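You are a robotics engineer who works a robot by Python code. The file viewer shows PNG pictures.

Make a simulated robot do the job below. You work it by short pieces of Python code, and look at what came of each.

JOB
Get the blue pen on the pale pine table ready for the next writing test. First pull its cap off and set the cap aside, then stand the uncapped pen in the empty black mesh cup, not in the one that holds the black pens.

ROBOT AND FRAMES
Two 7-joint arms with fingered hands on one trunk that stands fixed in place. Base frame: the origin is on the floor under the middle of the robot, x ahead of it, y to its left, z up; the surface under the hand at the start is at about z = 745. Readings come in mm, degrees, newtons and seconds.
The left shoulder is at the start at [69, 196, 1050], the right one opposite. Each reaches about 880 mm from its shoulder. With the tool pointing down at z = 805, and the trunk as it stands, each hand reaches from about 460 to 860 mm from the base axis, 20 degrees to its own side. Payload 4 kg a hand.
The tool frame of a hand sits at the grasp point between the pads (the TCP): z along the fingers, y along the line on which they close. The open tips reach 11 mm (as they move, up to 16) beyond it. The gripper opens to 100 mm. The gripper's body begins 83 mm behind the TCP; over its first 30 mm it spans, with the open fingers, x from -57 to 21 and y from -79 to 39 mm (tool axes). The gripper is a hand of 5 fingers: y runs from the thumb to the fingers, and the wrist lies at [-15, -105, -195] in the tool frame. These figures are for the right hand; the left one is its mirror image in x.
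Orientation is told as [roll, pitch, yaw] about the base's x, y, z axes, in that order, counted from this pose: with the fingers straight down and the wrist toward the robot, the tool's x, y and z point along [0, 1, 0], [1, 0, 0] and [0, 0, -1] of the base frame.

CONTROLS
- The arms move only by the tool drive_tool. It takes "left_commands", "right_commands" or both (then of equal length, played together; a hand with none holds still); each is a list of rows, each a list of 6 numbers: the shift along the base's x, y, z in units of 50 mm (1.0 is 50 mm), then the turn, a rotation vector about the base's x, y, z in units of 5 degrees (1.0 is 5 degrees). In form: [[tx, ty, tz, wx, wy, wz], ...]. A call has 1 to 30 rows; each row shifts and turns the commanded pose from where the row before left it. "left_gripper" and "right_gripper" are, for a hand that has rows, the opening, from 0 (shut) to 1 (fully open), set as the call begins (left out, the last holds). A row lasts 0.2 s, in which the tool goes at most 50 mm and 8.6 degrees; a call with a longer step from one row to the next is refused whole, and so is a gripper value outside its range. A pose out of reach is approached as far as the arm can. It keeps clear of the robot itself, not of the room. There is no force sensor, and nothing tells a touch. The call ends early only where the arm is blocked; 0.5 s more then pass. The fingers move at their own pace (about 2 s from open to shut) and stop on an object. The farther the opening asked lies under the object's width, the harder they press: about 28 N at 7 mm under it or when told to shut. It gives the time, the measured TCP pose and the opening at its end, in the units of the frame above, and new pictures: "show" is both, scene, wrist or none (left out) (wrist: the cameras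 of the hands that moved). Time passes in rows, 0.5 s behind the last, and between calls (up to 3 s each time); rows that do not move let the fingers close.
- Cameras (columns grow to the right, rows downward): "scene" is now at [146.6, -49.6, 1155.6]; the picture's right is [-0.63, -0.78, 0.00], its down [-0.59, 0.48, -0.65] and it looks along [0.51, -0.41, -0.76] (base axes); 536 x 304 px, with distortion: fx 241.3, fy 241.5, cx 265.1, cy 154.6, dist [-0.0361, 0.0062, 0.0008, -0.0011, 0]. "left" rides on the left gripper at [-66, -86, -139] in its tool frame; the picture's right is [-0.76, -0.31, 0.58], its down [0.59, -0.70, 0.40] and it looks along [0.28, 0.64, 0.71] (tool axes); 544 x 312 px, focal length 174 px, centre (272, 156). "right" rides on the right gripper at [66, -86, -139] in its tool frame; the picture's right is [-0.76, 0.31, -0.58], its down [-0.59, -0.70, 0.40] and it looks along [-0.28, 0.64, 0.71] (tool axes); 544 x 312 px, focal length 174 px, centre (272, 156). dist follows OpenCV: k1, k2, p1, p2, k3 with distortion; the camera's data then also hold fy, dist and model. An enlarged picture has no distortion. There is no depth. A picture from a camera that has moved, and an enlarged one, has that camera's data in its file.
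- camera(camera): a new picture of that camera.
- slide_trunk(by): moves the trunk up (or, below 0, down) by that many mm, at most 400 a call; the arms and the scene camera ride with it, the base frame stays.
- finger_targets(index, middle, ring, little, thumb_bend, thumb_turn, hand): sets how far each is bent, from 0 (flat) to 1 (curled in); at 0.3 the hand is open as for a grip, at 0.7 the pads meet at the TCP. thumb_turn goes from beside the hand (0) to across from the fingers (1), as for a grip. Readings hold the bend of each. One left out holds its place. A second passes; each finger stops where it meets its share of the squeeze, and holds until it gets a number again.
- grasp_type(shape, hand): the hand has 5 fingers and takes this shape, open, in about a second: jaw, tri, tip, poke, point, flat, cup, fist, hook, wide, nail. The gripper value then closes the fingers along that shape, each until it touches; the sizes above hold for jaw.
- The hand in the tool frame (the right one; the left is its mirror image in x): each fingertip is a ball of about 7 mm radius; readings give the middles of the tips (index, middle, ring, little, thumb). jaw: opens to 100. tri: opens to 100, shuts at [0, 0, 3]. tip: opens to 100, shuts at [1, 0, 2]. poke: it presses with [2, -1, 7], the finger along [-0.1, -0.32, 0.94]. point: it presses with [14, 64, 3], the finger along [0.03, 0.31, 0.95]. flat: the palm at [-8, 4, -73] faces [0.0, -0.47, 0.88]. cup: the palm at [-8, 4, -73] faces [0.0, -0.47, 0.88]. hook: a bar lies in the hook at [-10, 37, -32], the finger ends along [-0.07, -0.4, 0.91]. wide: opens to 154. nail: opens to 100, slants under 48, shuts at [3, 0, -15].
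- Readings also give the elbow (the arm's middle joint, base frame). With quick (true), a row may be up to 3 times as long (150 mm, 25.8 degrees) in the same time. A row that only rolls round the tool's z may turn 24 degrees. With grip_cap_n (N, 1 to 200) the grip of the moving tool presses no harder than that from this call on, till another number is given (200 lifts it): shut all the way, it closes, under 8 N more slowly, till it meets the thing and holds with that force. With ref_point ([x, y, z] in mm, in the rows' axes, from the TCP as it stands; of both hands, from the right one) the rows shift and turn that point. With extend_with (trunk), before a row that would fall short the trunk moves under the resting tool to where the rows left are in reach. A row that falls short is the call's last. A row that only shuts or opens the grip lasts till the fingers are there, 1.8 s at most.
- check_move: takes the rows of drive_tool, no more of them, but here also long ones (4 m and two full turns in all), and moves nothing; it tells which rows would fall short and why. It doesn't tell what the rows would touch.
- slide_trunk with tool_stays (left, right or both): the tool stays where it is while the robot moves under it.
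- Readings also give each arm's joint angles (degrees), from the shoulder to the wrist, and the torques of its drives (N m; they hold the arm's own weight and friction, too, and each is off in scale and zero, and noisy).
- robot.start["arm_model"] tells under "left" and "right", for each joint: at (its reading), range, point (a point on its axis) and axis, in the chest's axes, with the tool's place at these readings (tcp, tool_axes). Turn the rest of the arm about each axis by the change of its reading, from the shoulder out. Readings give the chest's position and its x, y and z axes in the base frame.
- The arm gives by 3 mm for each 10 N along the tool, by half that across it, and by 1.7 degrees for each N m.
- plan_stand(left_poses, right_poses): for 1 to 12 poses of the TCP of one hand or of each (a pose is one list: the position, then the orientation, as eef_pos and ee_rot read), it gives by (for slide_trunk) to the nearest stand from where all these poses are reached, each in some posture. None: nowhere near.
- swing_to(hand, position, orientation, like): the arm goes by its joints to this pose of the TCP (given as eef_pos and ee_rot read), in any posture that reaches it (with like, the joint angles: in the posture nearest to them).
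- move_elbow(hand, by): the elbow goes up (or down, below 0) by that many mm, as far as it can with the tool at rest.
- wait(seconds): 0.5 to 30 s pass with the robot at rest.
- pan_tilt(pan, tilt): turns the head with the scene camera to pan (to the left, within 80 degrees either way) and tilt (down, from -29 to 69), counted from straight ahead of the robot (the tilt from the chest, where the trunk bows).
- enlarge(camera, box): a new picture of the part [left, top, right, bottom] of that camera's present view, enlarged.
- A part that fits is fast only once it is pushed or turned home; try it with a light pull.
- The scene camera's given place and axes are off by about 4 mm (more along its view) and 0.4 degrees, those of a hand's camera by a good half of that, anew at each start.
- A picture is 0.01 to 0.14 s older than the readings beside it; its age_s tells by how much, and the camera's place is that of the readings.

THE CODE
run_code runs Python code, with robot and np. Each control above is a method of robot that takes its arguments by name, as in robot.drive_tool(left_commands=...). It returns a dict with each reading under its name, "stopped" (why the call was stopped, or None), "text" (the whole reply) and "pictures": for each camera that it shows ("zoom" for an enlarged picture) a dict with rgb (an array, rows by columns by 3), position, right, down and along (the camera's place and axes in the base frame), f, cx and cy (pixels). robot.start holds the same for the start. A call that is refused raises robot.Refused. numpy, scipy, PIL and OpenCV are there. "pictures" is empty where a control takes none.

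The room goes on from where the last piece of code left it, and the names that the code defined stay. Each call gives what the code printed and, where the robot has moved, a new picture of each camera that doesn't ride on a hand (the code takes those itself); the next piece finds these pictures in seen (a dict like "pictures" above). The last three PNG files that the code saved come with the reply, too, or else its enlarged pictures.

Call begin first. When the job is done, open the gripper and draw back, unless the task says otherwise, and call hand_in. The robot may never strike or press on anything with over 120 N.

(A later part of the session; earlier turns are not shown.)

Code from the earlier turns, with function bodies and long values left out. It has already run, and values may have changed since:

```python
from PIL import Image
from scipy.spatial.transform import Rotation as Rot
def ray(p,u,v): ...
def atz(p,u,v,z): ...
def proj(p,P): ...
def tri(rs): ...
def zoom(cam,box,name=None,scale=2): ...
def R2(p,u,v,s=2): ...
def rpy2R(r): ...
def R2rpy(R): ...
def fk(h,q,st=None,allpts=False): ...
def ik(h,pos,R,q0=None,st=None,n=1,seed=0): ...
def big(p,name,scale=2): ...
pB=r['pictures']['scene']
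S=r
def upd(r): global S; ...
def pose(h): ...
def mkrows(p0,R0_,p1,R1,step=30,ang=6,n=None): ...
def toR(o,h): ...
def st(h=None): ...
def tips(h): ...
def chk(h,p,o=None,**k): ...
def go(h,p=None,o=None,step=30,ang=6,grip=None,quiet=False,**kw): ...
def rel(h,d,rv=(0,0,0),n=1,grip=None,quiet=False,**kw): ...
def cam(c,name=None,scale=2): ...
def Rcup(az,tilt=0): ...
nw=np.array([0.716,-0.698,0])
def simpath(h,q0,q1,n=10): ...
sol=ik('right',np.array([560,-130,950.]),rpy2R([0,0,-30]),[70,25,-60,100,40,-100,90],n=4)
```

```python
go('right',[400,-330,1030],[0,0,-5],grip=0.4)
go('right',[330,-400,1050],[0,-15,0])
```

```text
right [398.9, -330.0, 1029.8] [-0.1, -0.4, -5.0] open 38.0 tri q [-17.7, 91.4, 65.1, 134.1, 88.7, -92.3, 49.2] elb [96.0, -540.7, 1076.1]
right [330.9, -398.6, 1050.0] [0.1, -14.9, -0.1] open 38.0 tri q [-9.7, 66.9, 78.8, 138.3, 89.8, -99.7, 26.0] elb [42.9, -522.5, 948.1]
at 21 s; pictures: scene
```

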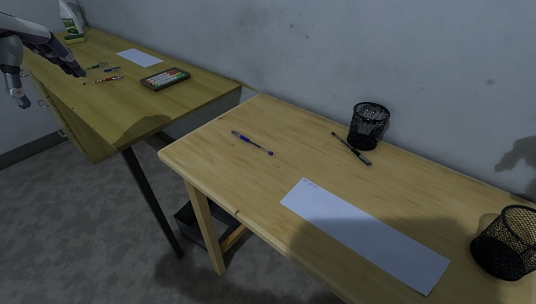

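```python
go('right',[380,-360,1050],[0,-40,0])
r=upd(robot.move_elbow(hand='right',by=-100)); st('right')
go('right',[480,-260,1020],[0,-40,0])
go('right',[560,-160,960],[0,-30,-10])
```

```text
right [352.3, -384.0, 1050.7] [0.1, -25.4, 0.0] open 38.0 tri q [-8.3, 61.8, 75.6, 144.0, 82.8, -90.5, 26.6] elb [36.6, -512.7, 919.3]
right [352.3, -384.1, 1050.5] [0.1, -25.4, 0.0] open 38.0 tri q [30.8, 51.4, 53.1, 143.9, 76.3, -115.2, 22.1] elb [157.2, -478.1, 871.4]
right [355.6, -382.9, 1051.2] [0.1, -25.4, 0.0] open 38.0 tri q [30.8, 51.6, 52.4, 143.8, 75.8, -114.6, 22.3] elb [157.2, -478.1, 871.4]
right [358.6, -380.8, 1049.7] [0.1, -25.4, 0.0] open 38.0 tri q [30.7, 51.7, 51.6, 143.9, 75.4, -114.2, 22.6] elb [156.6, -478.9, 877.5]
at 24 s; pictures: scene
```

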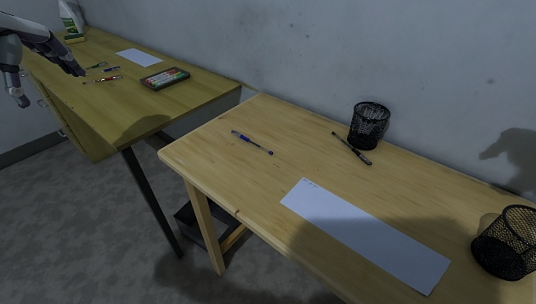

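```python
print(S['text'][:400])
chk('right',[500,-330,1030],[0,-25,0])
chk('right',[560,-200,960],[0,-15,0])
```

```text
t: 24.4
left_eef_pos: [599.5, 329.7, 979.2]
left_ee_rot: [-0.1, -0.1, -19.8]
left_opening: 99.9
left_shape: jaw
left_bend: [0.3, 0.3, 0.3, 0.3, 0.3, 0.98]
left_fingertips: [[-5.6, 55.2, -0.5], [11.5, 56.4, 5.0], [28.2, 57.6, 0.7], [42.0, 53.0, -21.3], [-0.9, -58.1, 3.1]]
left_joint angles: [78.0, 58.8, -37.5, 95.3, 75.2, -87.3, 7.2]
left_joint torques: [13.81, 4.61, 7.22, 2.73, 0.07, 0.66, 0.17]
l
every row is in reach
right fingertips at the last pose, as now bent (base frame): [[526.0, -321.0, 1038.0], [526.0, -337.0, 1038.0], [468.0, -354.0, 1061.0], [465.0, -363.0, 1068.0], [476.0, -330.0, 1016.0]]
right hand would fall short: row 1, 2 (row 1: joint 4 at its end (1 is at the shoulder); short by 20.0 mm and 1.0 degrees; another posture of the arm reaches the last pose; with extend_with the robot looks for a place from which the rows are in reach)
right fingertips at the last pose, as now bent (base frame): [[586.0, -191.0, 963.0], [586.0, -207.0, 963.0], [533.0, -224.0, 995.0], [531.0, -233.0, 1003.0], [533.0, -200.0, 950.0]]
at 24 s; pictures: scene
```

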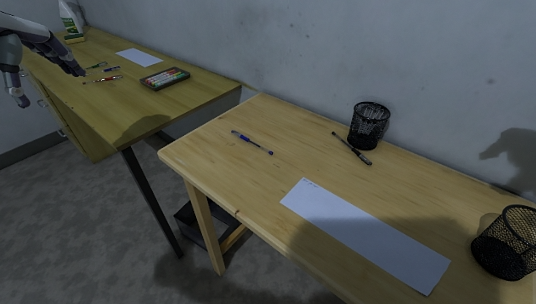

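```python
go('right',[500,-330,1030],[0,-25,0])
chk('right',[590,-170,940],[0,-20,-10])
go('right',[590,-170,940],[0,-20,-10])
chk('right',[650,-55,840],[0,0,-45])
chk('right',[653,-50,750],[0,0,-45])
```

```text
right [499.4, -330.6, 1028.7] [0.1, -24.9, -0.1] open 38.0 tri q [35.2, 72.4, 7.4, 134.2, 58.5, -79.7, 40.4] elb [137.9, -522.3, 973.9]
every row is in reach
right fingertips at the last pose, as now bent (base frame): [[618.0, -166.0, 947.0], [615.0, -182.0, 947.0], [557.0, -188.0, 974.0], [553.0, -196.0, 982.0], [565.0, -165.0, 929.0]]
right [590.2, -168.9, 943.6] [-0.1, -20.1, -9.8] open 38.0 tri q [64.8, 38.2, -40.4, 124.7, 21.9, -102.4, 55.3] elb [312.3, -391.0, 908.6]
every row is in reach
right fingertips at the last pose, as now bent (base frame): [[674.0, -69.0, 834.0], [663.0, -80.0, 834.0], [621.0, -61.0, 879.0], [615.0, -67.0, 887.0], [630.0, -35.0, 835.0]]
every row is in reach
right fingertips at the last pose, as now bent (base frame): [[677.0, -63.0, 744.0], [666.0, -75.0, 744.0], [624.0, -56.0, 789.0], [618.0, -62.0, 797.0], [633.0, -30.0, 745.0]]
at 28 s; pictures: scene
```

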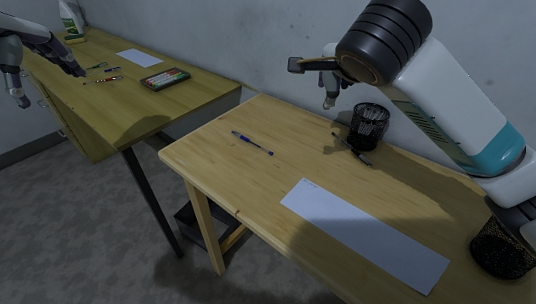

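```python
r=upd(robot.move_elbow(hand='right',by=130)); st('right')
pC=cam('scene','a.png')
a=np.hstack([pB['rgb'][180:304,440:536],pC['rgb'][180:304,440:536]])
Image.fromarray(a).resize((a.shape[1]*5,a.shape[0]*5),Image.LANCZOS).save('b.png')
print(pB['position'],pC['position'])
```

```text
right [593.0, -170.1, 940.6] [0.0, -20.1, -9.7] open 38.0 tri q [94.0, 51.5, -76.4, 124.8, 36.1, -89.3, 78.2] elb [306.9, -447.0, 1034.1]
[ 169.6   -7.5 1165.7] [ 170.    -7.2 1165.9]
at 29 s; pictures: scene, a.png, b.png
```

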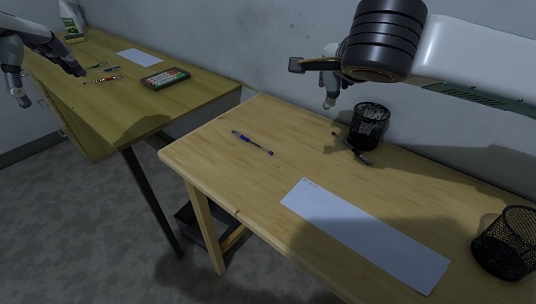

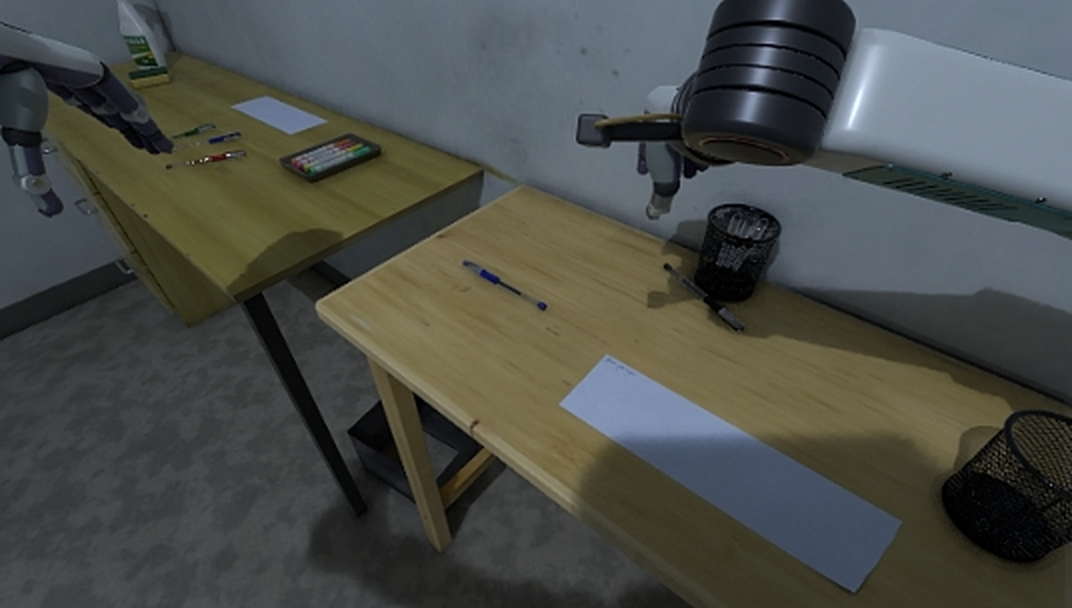

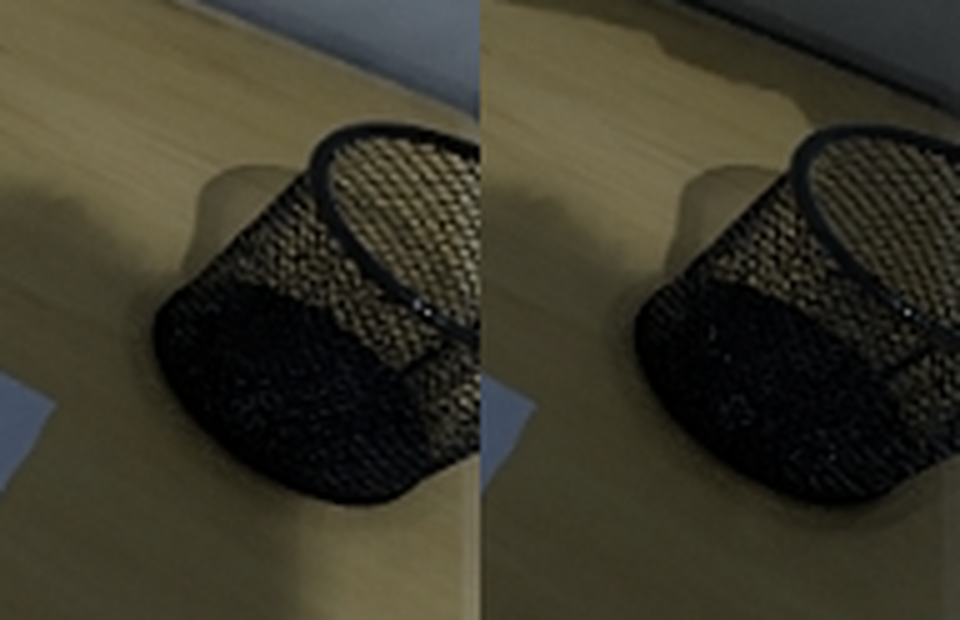

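```python
from scipy.spatial.transform import Slerp
def staged(h,p,o=None,seg=60,sega=20,step=25,ang=6,minel=940,**kw):
    p0_,R0_=pose(h); R1=toR(o,h); p=np.array(p,float)
    a=np.degrees(Rot.from_matrix(R1@R0_.T).magnitude())
    n=max(1,int(np.ceil(max(np.linalg.norm(p-p0_)/seg,a/sega))))
    sl=Slerp([0,1],Rot.from_matrix([R0_,R1]))
    for i in range(1,n+1):
        pi=p0_+(p-p0_)*i/n
        r=go(h,pi,sl(i/n).as_matrix(),step=step,ang=ang,quiet=True,**kw)
        e=np.linalg.norm(pose(h)[0]-pi)
        if r['stopped'] or e>6 or S[h+'_elbow'][2]<minel:
            print('halt at',i,'/',n,'err',e); st(h); return False
    st(h); return True
staged('right',[650,-55,850],[0,0,-45])
v1=cam('right','a.png')
```

```text
right [650.5, -56.1, 849.8] [0.1, -0.3, -44.7] open 38.0 tri q [89.0, 16.0, -75.9, 82.9, 41.1, -109.3, 99.8] elb [404.1, -262.6, 996.4]
at 33 s; pictures: scene, a.png
```

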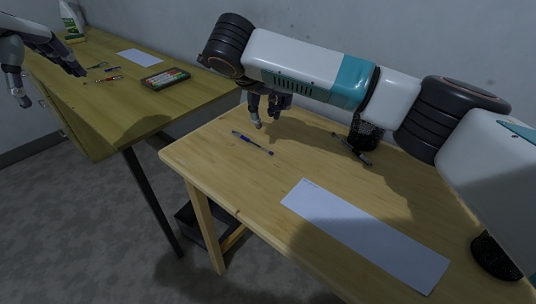

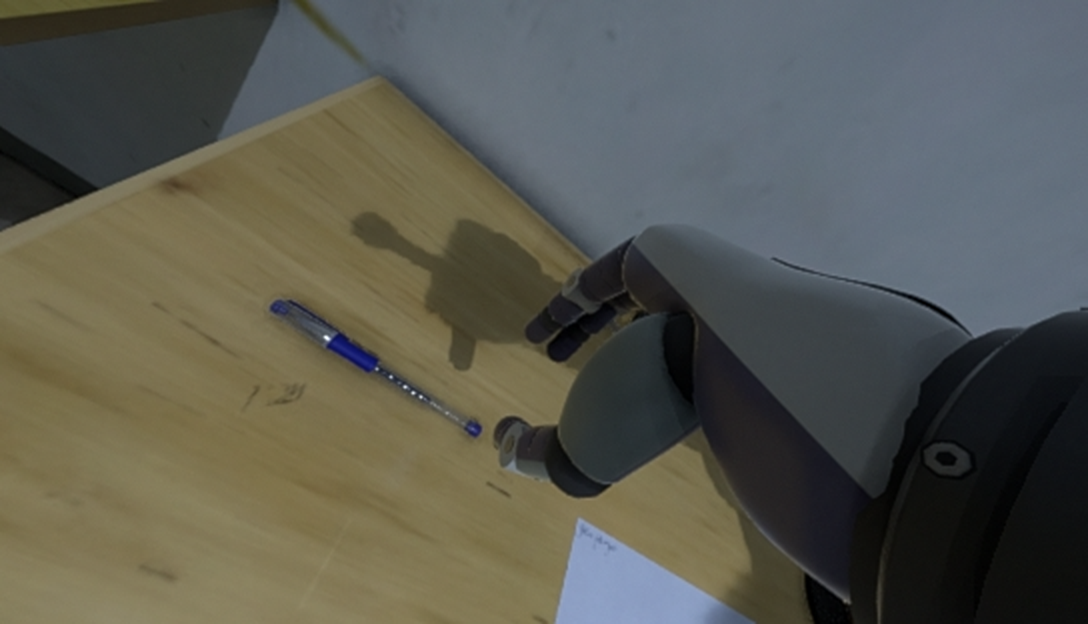

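```python
def zoomat(c,P,w=136,name=None,scale=2):
    p=robot.camera(camera=c)['pictures'][c]; H,W=p['rgb'].shape[:2]
    u,v=proj(p,P); h=w*H/W
    l=int(np.clip(u-w/2,0,W-w)); t=int(np.clip(v-h/2,0,H-h))
    return zoom(c,[l,t,l+w,t+h],name,scale)
mid=np.array([685,-18,750.])
z1=zoomat('right',mid,150,'a.png'); T1=pose('right')
staged('right',[690,-95,800],[0,0,-45],minel=900)
z2=zoomat('right',mid,170,'b.png'); T2=pose('right')
staged('right',[650,-56,785],[0,0,-45],minel=900)
z3=zoomat('right',mid,200,'c.png'); T3=pose('right')
```

```text
right [689.7, -94.9, 800.2] [0.2, 0.2, -45.3] open 38.0 tri q [86.5, 17.9, -78.3, 74.3, 39.3, -98.9, 95.8] elb [398.1, -271.3, 981.6]
right [651.2, -57.4, 785.7] [-0.2, -0.5, -44.6] open 38.0 tri q [83.8, 16.1, -78.9, 81.7, 37.6, -104.5, 102.0] elb [396.5, -262.5, 964.8]
at 36 s; pictures: scene, a.png, b.png, c.png
```

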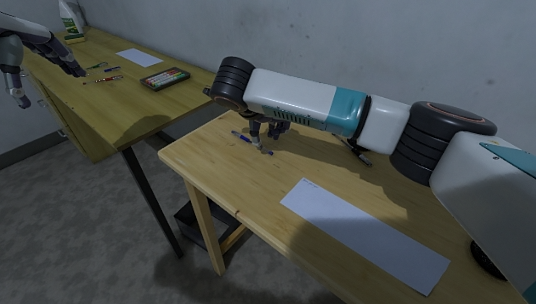

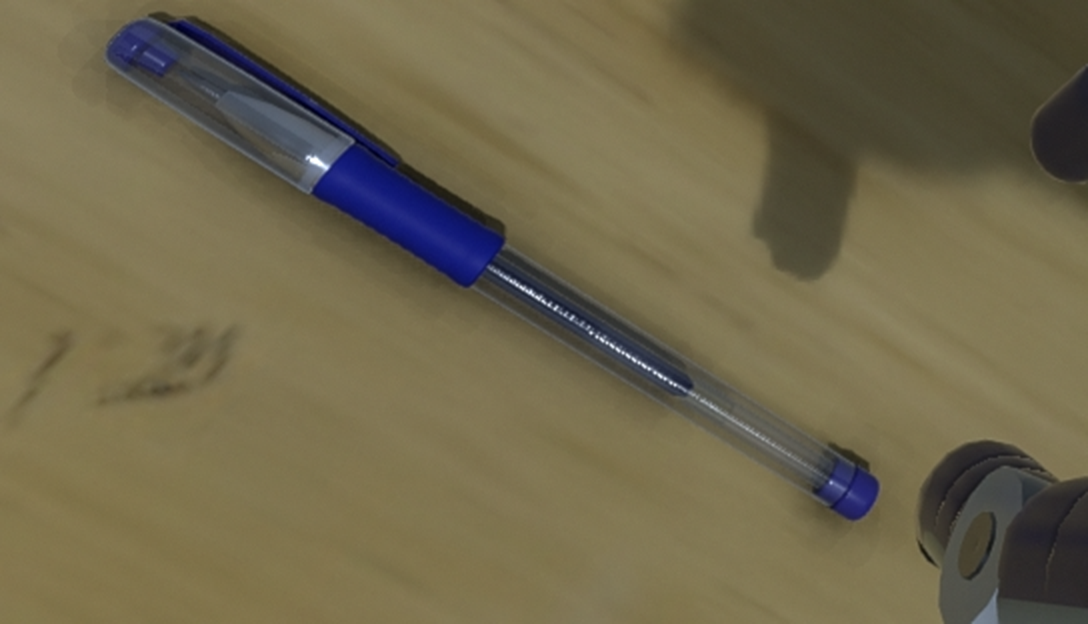

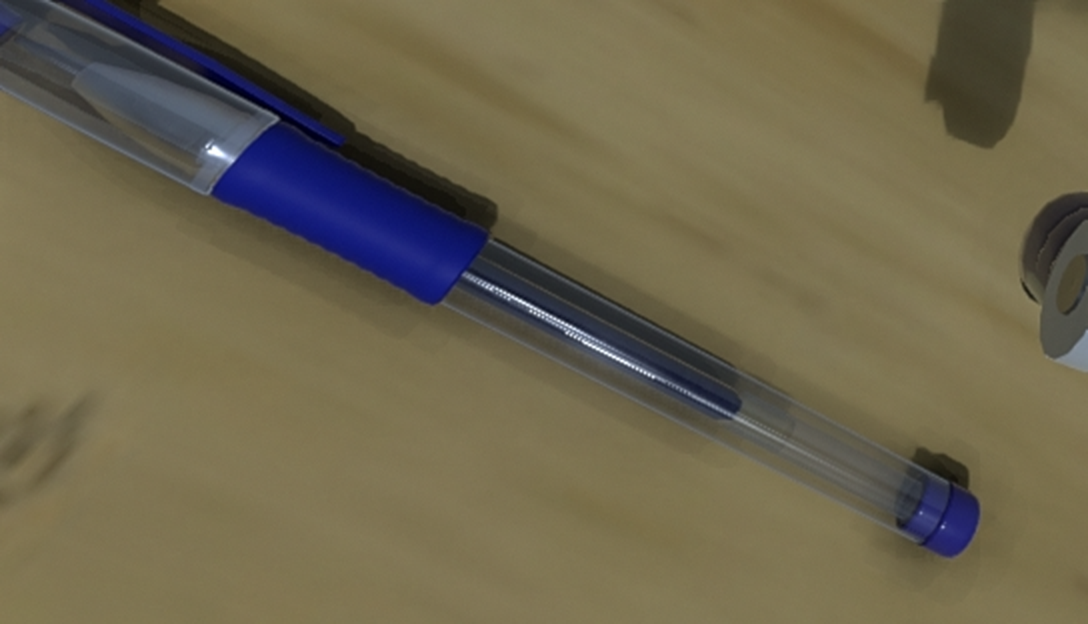

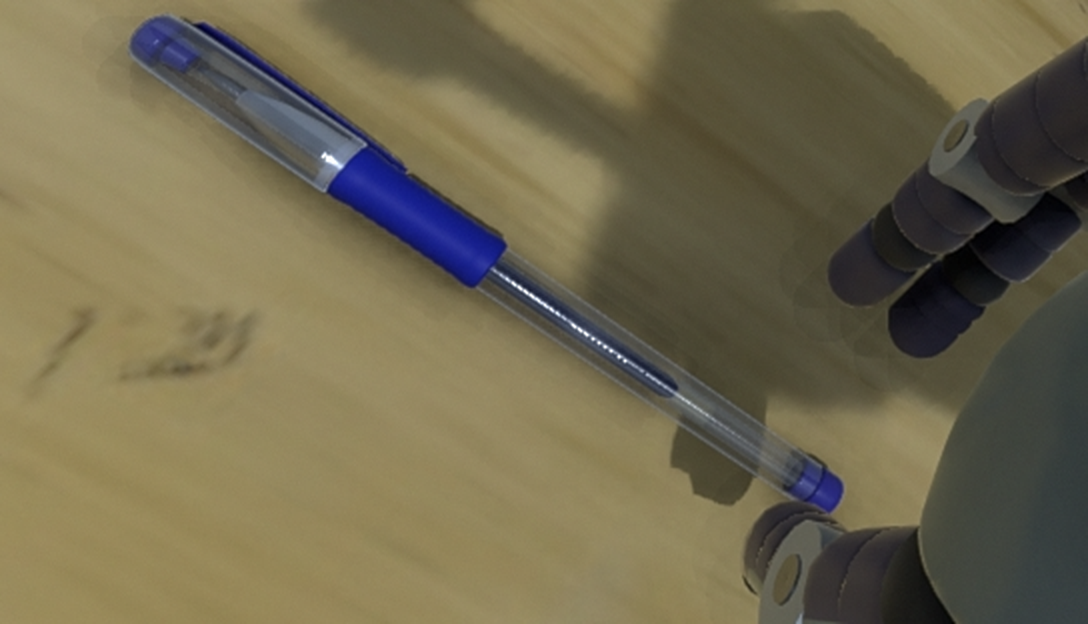

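```python
pts={'mouth':[(333,168),(244,156),(346,170)],'grip_end':[(488,263),(464,271),(491,268)],'plug':[(848,490),(934,515),(818,486)],'ink':[(690,386),(737,408),(674,388)],'cone':[(222,98),(80,77),(241,98)],'mark':[(160,389),None,(180,367)],'cap_end':[(116,38),None,(141,30)]}
for n,l in pts.items():
    rs=[R2(z,*a) for z,a in zip((z1,z2,z3),l) if a]
    print(n,tri(rs),[o+d*(751-o[2])/d[2] for o,d in rs])
p,R=pose('right')
for t in S['right_fingertips']:
    P=p+R@np.array(t); print(t,P,proj(z3,P)*2+.5)
print(z3['f'])
```

```text
mouth (array([715.1,  12.5, 756.2]), [0.7367320388183124, 0.6565597267343002, 0.34055262115459234]) [array([717.7,  11.5, 751. ]), array([715.6,  12.3, 751. ]), array([717.5,  11.6, 751. ])]
grip_end (array([694.1,  -7.9, 757.1]), [0.8652881993567612, 0.8183978101010849, 0.5251317900320289]) [array([696.6,  -9.6, 751. ]), array([694. ,  -8.9, 751. ]), array([696.1,  -9.5, 751. ])]
plug (array([639.5, -61.4, 757.7]), [0.4232206039651036, 0.3218453672305622, 0.11928330320518679]) [array([639.5, -65.1, 751. ]), array([638.3, -63.7, 751. ]), array([639.8, -65.9, 751. ])]
ink (array([665.2, -36.8, 757.7]), [0.561903809053239, 0.8562517384723695, 0.796675007284058]) [array([666.6, -39.7, 751. ]), array([664.1, -39.1, 751. ]), array([666.6, -39.5, 751. ])]
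cone (array([728.3,  26.4, 757.8]), [1.0683499348945076, 0.924349617475925, 0.3419263562938836]) [array([732.3,  25.7, 751. ]), array([729.4,  26.7, 751. ]), array([731.9,  25.7, 751. ])]
mark (array([686.3,  38.6, 747.9]), [0.03766018351079219, 0.0376601835108056]) [array([685.6,  38.7, 751. ]), array([685.4,  38.8, 751. ])]
cap_end (array([743. ,  38.7, 753.8]), [0.1693566385333773, 0.16935663853337654]) [array([744.3,  38.7, 751. ]), array([744.8,  38.3, 751. ])]
[8.2, 27.6, 4.0] [676.6 -71.  781.9] [865.4 269.2]
[-8.6, 26.3, 4.3] [663.9 -82.  781.7] [924.4 321. ]
[-24.0, -16.5, -40.9] [622.4 -62.6 826.5] [1106.9  503.7]
[-33.6, -15.8, -49.1] [616.2 -69.8 834.8] [1195.2  522.2]
[-0.3, -27.7, 3.5] [631.3 -38.2 782. ] [800.6 541.1]
472.3
at 36 s; pictures: none, as the robot has not moved
```

```python
go('right',[652.7,-50.5,780],[0,0,-45.5],grip=0.26,step=10)
go('right',[652.7,-50.5,767],[0,0,-45.5],step=5)
tips('right')
zoomat('right',[660,-43,752],120,'a.png')
for i in range(4):
    rel('right',[0,0,-1.5],quiet=True); print(S['right_eef_pos'],S['right_ee_rot'],S['right_joint torques'],S['right_fingertips'][0],S['right_fingertips'][4])
zoomat('right',[660,-43,752],120,'b.png')
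zoomat('scene',[660,-43,752],90,'c.png');
```

```text
right [649.7, -50.6, 780.3] [-0.1, 0.3, -45.7] open 25.4 tri q [83.4, 14.5, -78.7, 79.5, 37.7, -104.3, 102.5] elb [396.0, -251.5, 962.3]
right [655.6, -49.7, 765.9] [0.1, 0.0, -45.3] open 26.5 tri q [83.3, 14.4, -80.5, 78.4, 37.6, -102.1, 103.3] elb [397.0, -250.9, 959.0]
right tips [[8.4, 20.0, 3.8], [-8.5, 19.9, 2.4], [-24.9, -16.8, -41.4], [-32.8, -16.0, -48.1], [-0.7, -20.9, 2.5]] bend [0.6, 0.6, 0.94, 0.96, 0.6, 1.0]
[654.4, -50.0, 766.1] [0.1, 0.0, -45.5] [17.1, 0.96, 6.07, 0.38, -0.75, -0.22, 0.1] [8.4, 20.0, 3.8] [-0.7, -20.9, 2.5]
[654.7, -49.5, 764.3] [0.1, 0.0, -45.5] [16.96, 1.28, 5.8, -0.58, -0.68, -0.18, 0.11] [8.4, 20.0, 3.8] [-0.7, -20.9, 2.5]
[654.6, -50.1, 761.0] [0.0, 0.0, -45.5] [16.33, 0.26, 6.0, 0.42, -0.69, -0.16, 0.12] [8.4, 20.0, 3.8] [-0.7, -20.9, 2.5]
[654.9, -50.1, 760.8] [0.0, 0.0, -45.5] [16.24, 1.03, 5.52, -0.01, -0.75, -0.16, 0.12] [8.4, 20.0, 3.8] [-0.7, -20.9, 2.5]
at 39 s; pictures: scene, a.png, b.png, c.png
```

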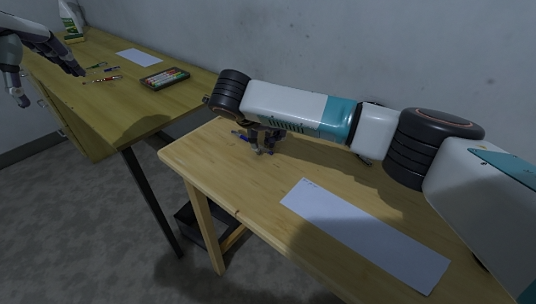

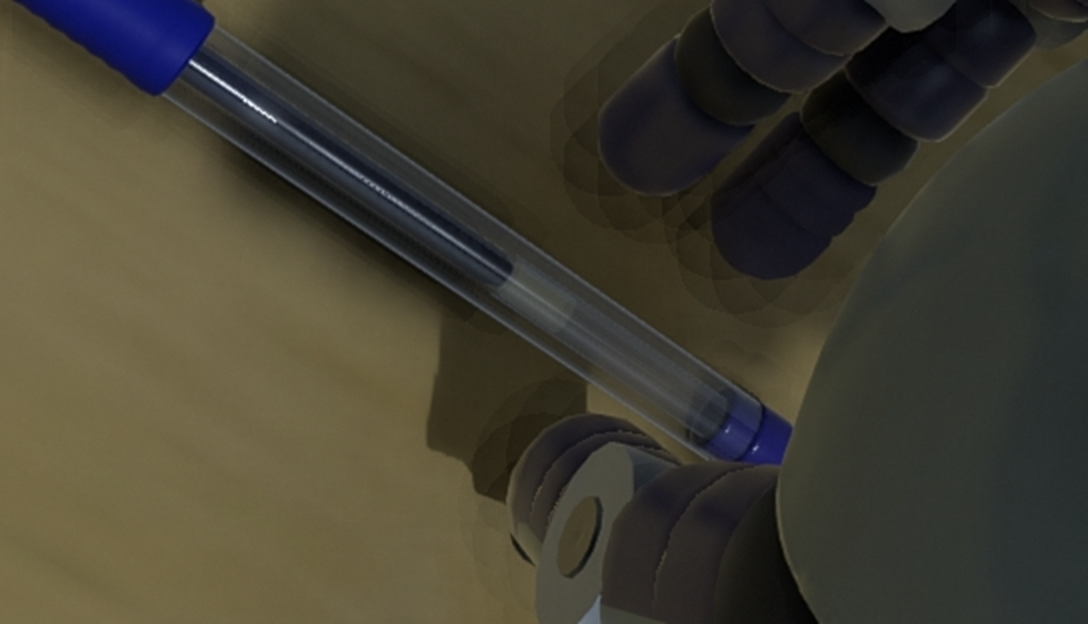

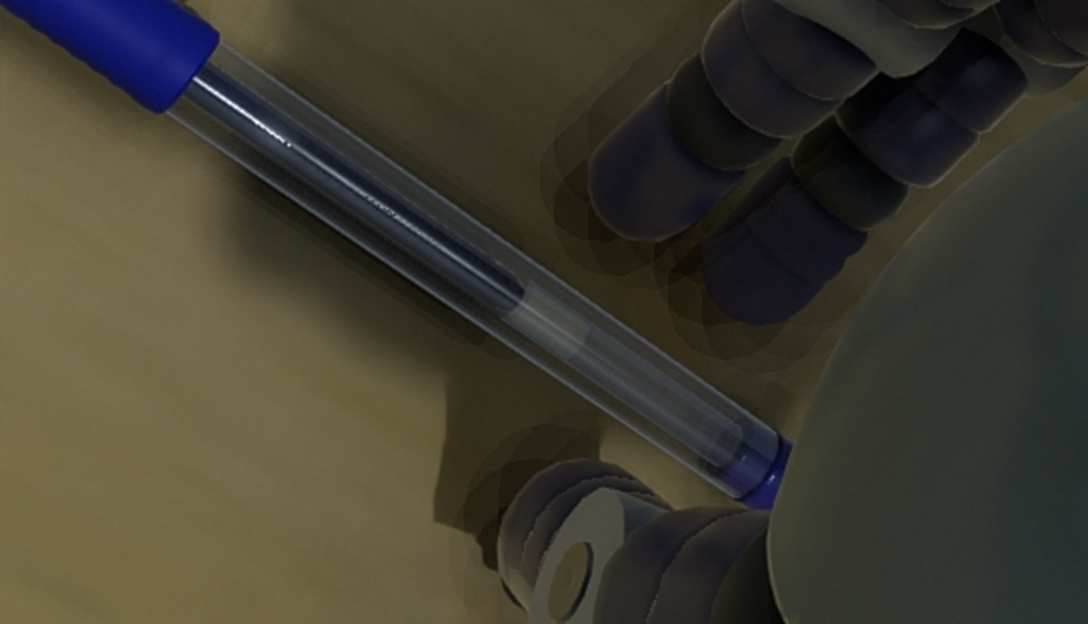

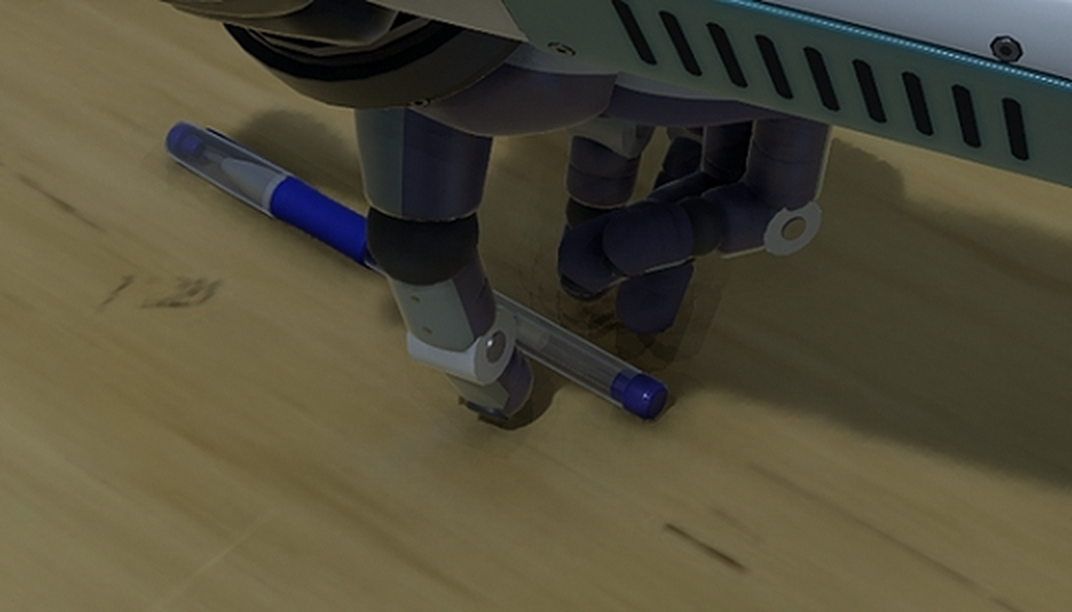

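```python
for i in range(4):
    rel('right',[0,0,-1.2],quiet=True); print(S['right_eef_pos'],S['right_ee_rot'],S['right_joint torques'],S['right_fingertips'][0],S['right_fingertips'][1],S['right_fingertips'][4])
zoomat('right',[660,-43,752],120,'b.png')
zoomat('scene',[660,-43,752],90,'c.png');
```

```text
[654.3, -49.9, 759.9] [0.0, 0.0, -45.5] [15.97, 0.73, 5.99, 0.11, -0.7, -0.21, 0.06] [8.4, 20.0, 3.8] [-8.5, 19.9, 2.4] [-0.7, -20.9, 2.5]
[653.8, -48.5, 756.1] [0.0, -0.1, -45.5] [17.34, 1.35, 6.3, -0.1, -0.64, -0.27, 0.1] [8.4, 20.0, 3.8] [-8.5, 19.9, 2.4] [-0.7, -20.9, 2.5]
[654.4, -49.8, 758.0] [0.2, 0.1, -45.5] [16.21, 0.31, 5.86, 0.22, -0.58, -0.14, 0.2] [8.4, 20.0, 3.8] [-8.5, 19.9, 2.4] [-0.7, -20.9, 2.5]
[654.5, -49.4, 757.8] [0.2, 0.2, -45.5] [15.0, 1.2, 5.21, -0.52, -0.42, -0.12, 0.06] [8.4, 20.0, 3.8] [-8.5, 19.9, 2.4] [-1.4, -21.1, 2.9]
at 42 s; pictures: scene, b.png, c.png
```

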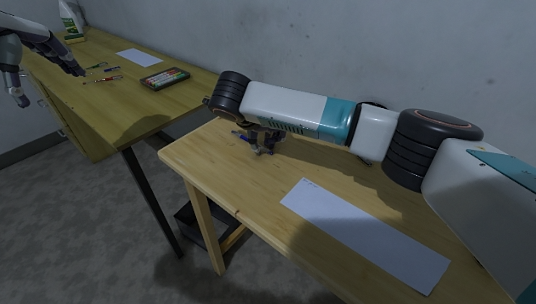

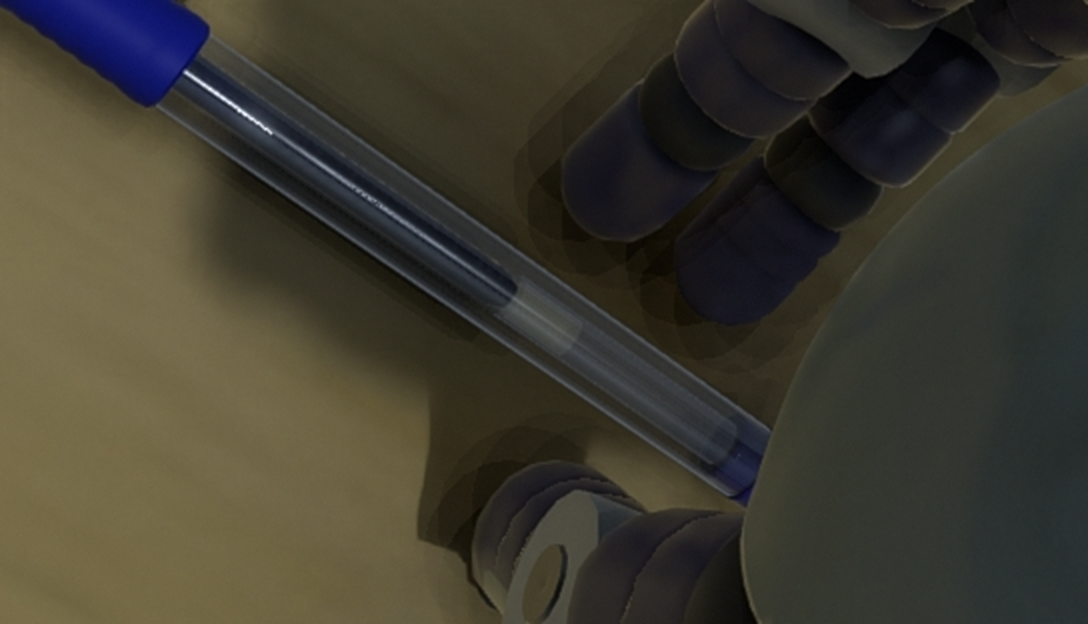

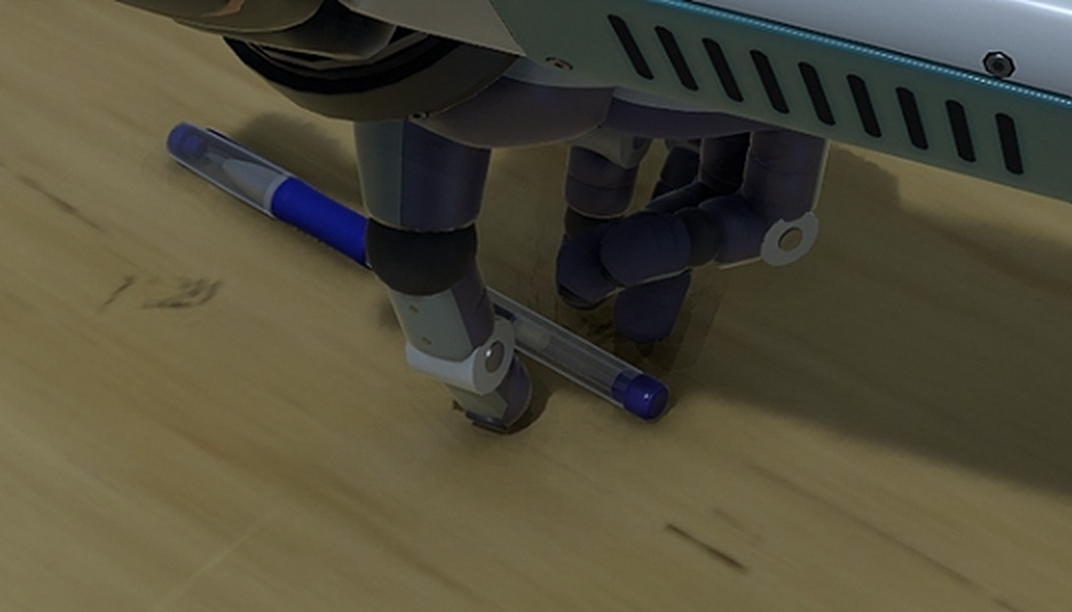

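```python
rel('right',[0,0,0],grip=0.0,grip_cap_n=12); tips('right'); print(S['right_joint torques'])
zoomat('right',[660,-43,752],120,'b.png')
zoomat('scene',[660,-43,752],90,'c.png');
```

```text
right [654.2, -49.4, 757.8] [0.3, 0.2, -45.5] open 7.8 tri q [82.4, 14.3, -80.6, 78.0, 37.0, -101.3, 103.5] elb [395.1, -251.6, 953.1]
right tips [[7.7, 10.8, 2.5], [-8.4, 8.7, 2.6], [-24.9, -16.8, -41.4], [-32.8, -16.0, -48.1], [-0.1, -13.1, 3.3]] bend [0.66, 0.69, 0.94, 0.96, 0.66, 1.0]
[14.26, 1.4, 4.75, -0.62, -0.68, -0.3, 0.0]
at 43 s; pictures: scene, b.png, c.png
```

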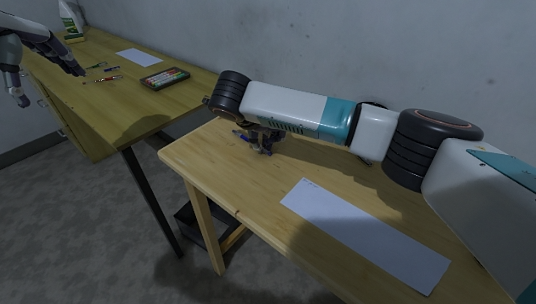

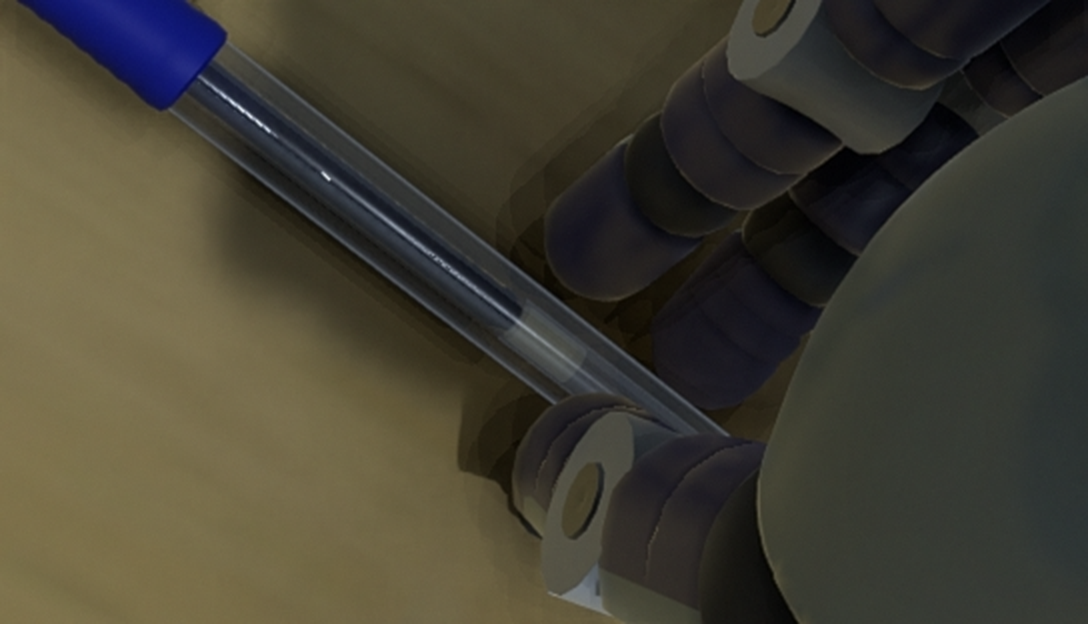

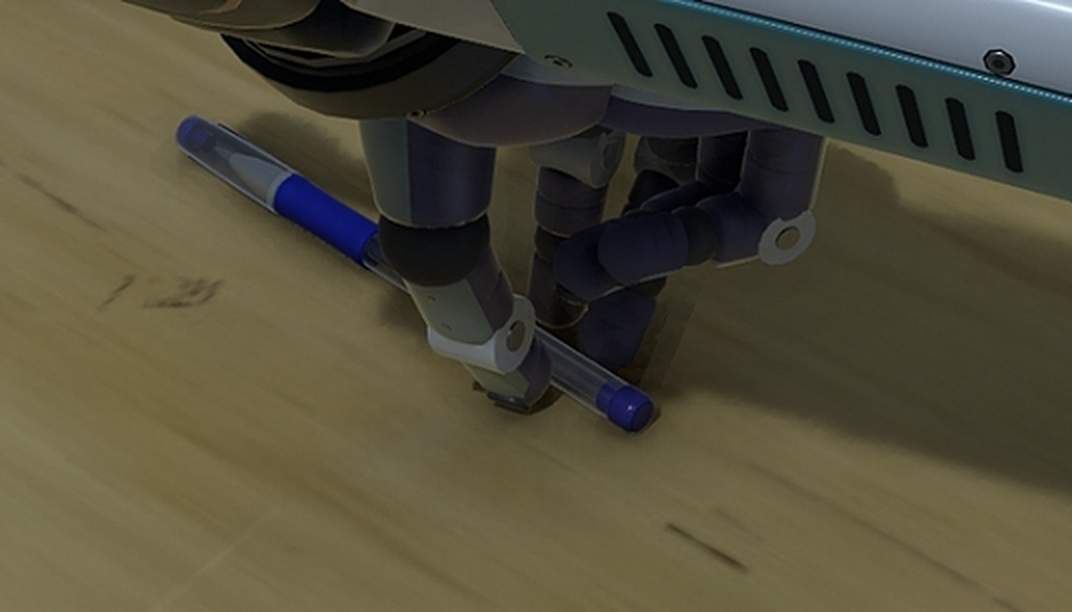

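```python
rel('right',[0,0,0],n=2); tips('right')
rel('right',[0,0,21],n=4); tips('right')
p,R=pose('right')
zA=zoomat('right',p+R@[45,0,5],230,'b.png'); TA=pose('right')
zB=zoomat('scene',p+R@[45,0,5],90,'c.png');
```

```text
right [654.8, -48.7, 756.4] [0.1, 0.0, -45.4] open 5.5 tri q [82.4, 14.2, -80.7, 77.8, 36.9, -101.4, 103.5] elb [396.5, -250.9, 953.4]
right tips [[8.5, 8.7, 1.5], [-8.8, 7.6, 4.3], [-22.9, -18.5, -45.3], [-33.4, -16.7, -52.8], [-0.5, -9.6, 1.6]] bend [0.7, 0.69, 0.96, 0.98, 0.68, 1.0]
right [654.0, -49.1, 777.0] [0.1, 0.0, -45.5] open 0.0 tri q [83.7, 14.5, -79.4, 78.9, 37.7, -103.2, 102.7] elb [399.8, -253.4, 957.8]
right tips [[8.9, 4.9, 1.8], [-9.0, 3.7, 2.9], [-24.4, -17.7, -40.8], [-33.3, -16.3, -49.2], [0.0, -5.0, 2.0]] bend [0.71, 0.71, 0.94, 0.96, 0.71, 1.0]
at 45 s; pictures: scene, b.png, c.png
```

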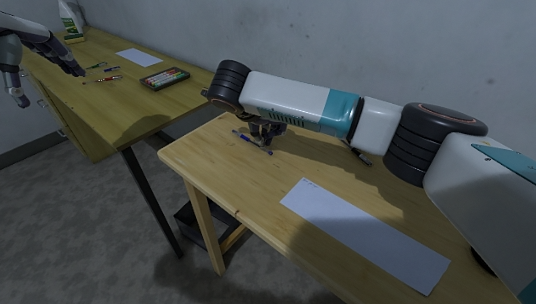

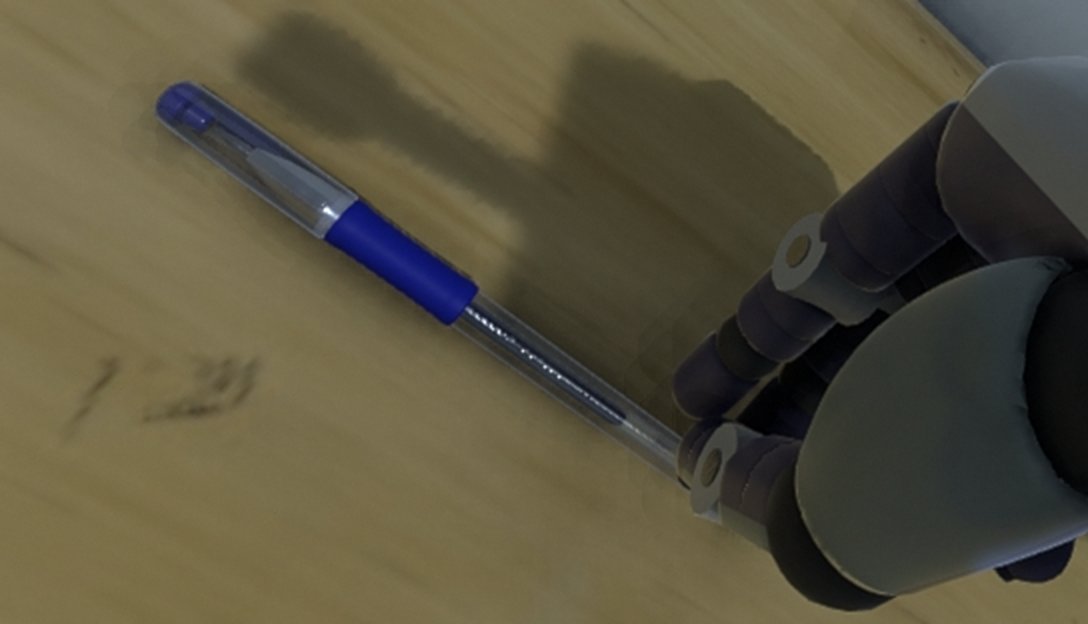

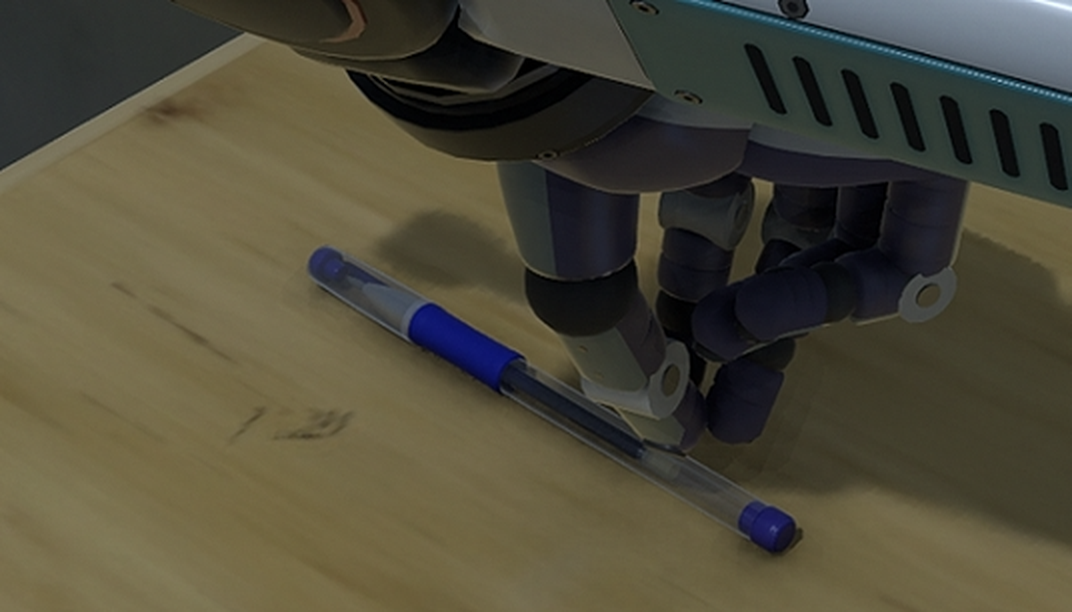

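```python
rel('right',[0,0,30],n=2)
r=upd(robot.grasp_type(shape='nail',hand='right')); st('right'); tips('right')
for g in (0.45,0.3,0.2,0.1,0.0):
    rel('right',[0,0,0],grip=g,quiet=True,grip_cap_n=12); rel('right',[0,0,0],n=2,quiet=True); print(g,S['right_opening']); tips('right')
    if g==0.2:
        p,R=pose('right'); zoomat('right',p+R@[0,0,-10],160,'a.png'); zoomat('scene',p+R@[0,0,-10],90,'b.png')
zoomat('scene',p+R@[0,0,-10],90,'c.png');
```

```text
right [655.1, -50.9, 806.1] [0.1, 0.0, -45.5] open 0.0 tri q [85.7, 14.8, -77.6, 80.0, 38.9, -106.0, 101.3] elb [402.2, -256.0, 975.3]
right [655.5, -50.6, 806.5] [0.1, 0.0, -45.5] open 97.8 nail q [85.8, 14.7, -77.5, 80.0, 38.9, -106.0, 101.3] elb [401.4, -255.3, 975.9]
right tips [[1.7, 52.1, 0.2], [-9.7, -11.7, -28.5], [-24.2, -18.3, -44.6], [-33.1, -15.9, -51.4], [0.1, -54.2, 3.9]] bend [0.32, 0.89, 0.96, 0.97, 0.3, 1.0]
0.45 45.5
right tips [[1.3, 30.2, -13.6], [-9.2, -11.0, -32.8], [-24.1, -17.4, -40.9], [-34.2, -16.3, -48.6], [1.8, -29.8, -13.4]] bend [0.61, 0.91, 0.94, 0.96, 0.42, 1.0]
0.3 30.2
right tips [[1.8, 21.6, -13.3], [-9.3, -11.8, -33.0], [-23.0, -16.7, -40.9], [-32.7, -15.8, -48.7], [1.9, -22.6, -15.5]] bend [0.7, 0.91, 0.94, 0.96, 0.48, 1.0]
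0.2 19.7
right tips [[2.9, 17.4, -14.6], [-8.4, -12.1, -32.0], [-22.5, -17.2, -41.2], [-32.7, -15.8, -48.7], [3.2, -18.8, -15.1]] bend [0.73, 0.91, 0.94, 0.96, 0.48, 1.0]
0.1 9.3
right tips [[3.6, 11.5, -15.4], [-8.4, -12.1, -32.0], [-23.6, -17.7, -41.8], [-33.0, -16.2, -49.3], [3.5, -13.2, -13.9]] bend [0.75, 0.91, 0.93, 0.96, 0.48, 1.0]
0.0 0.0
right tips [[5.0, 2.5, -17.2], [-8.3, -14.4, -49.1], [-23.2, -18.9, -55.3], [-31.2, -17.3, -62.9], [2.7, -5.7, -15.6]] bend [0.8, 1.0, 1.0, 1.0, 0.98, 1.0]
at 61 s; pictures: scene, a.png, b.png, c.png
```

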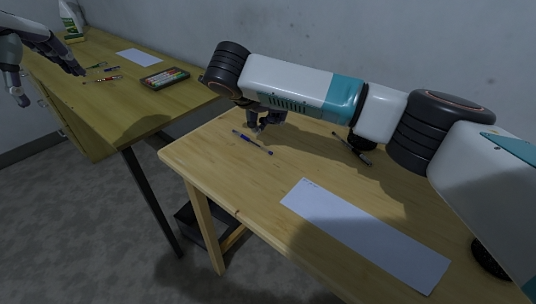

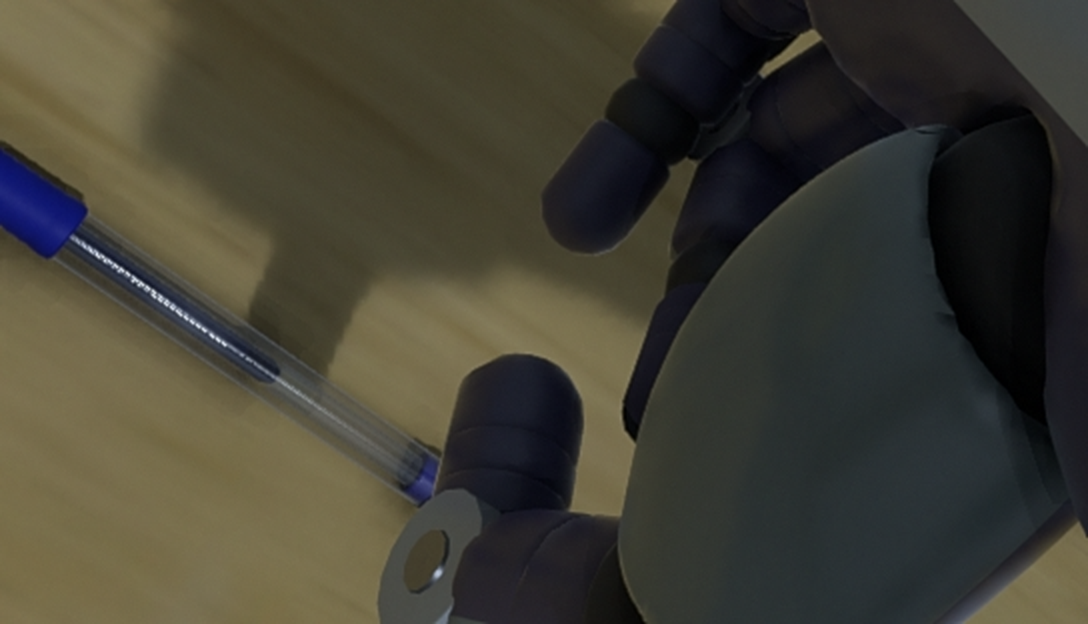

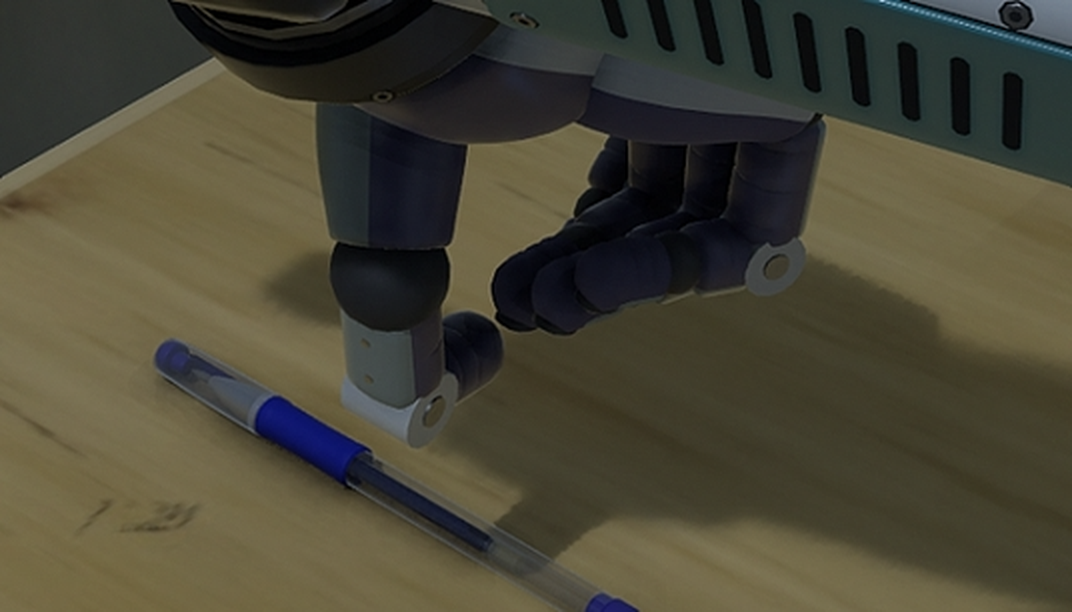

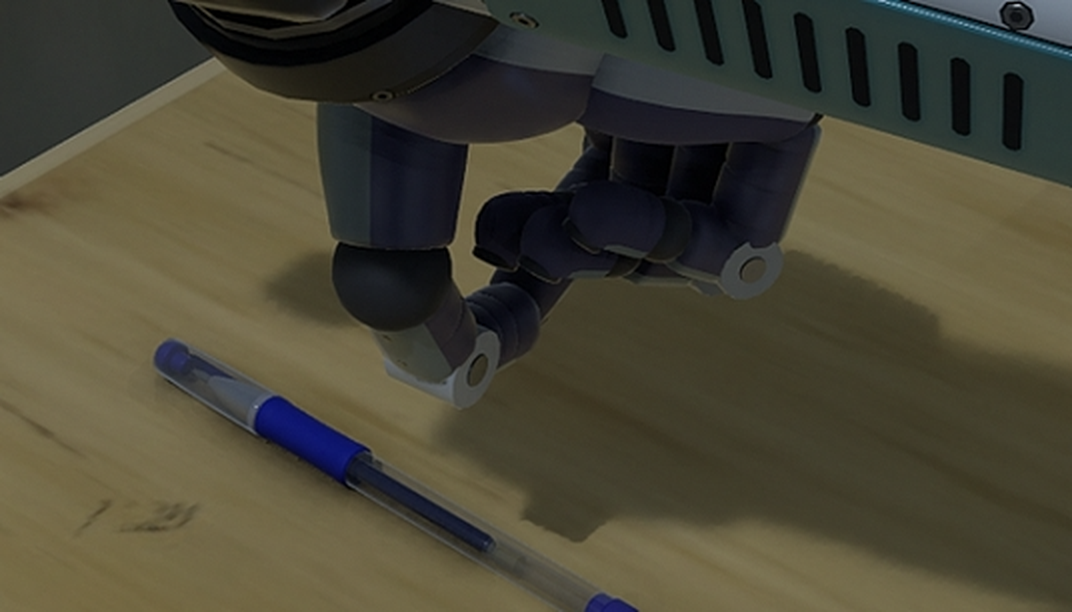

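```python
rel('right',[0,0,0],grip=0.22,quiet=True)
go('right',[655,-50,775],[0,0,-45.5],step=15); tips('right')
z4=zoomat('right',mid,230,'a.png'); T4=pose('right')
z5=zoomat('scene',mid,90,'b.png')
```

```text
right [655.6, -48.3, 775.0] [0.2, 0.1, -45.6] open 21.5 nail q [83.8, 14.3, -79.7, 78.6, 37.8, -103.1, 102.7] elb [398.0, -253.7, 961.2]
right tips [[3.1, 17.7, -13.4], [-8.9, -12.3, -32.2], [-23.7, -16.5, -41.4], [-33.3, -16.1, -48.5], [1.4, -19.0, -14.6]] bend [0.72, 0.91, 0.94, 0.96, 0.48, 1.0]
at 64 s; pictures: scene, a.png, b.png
```

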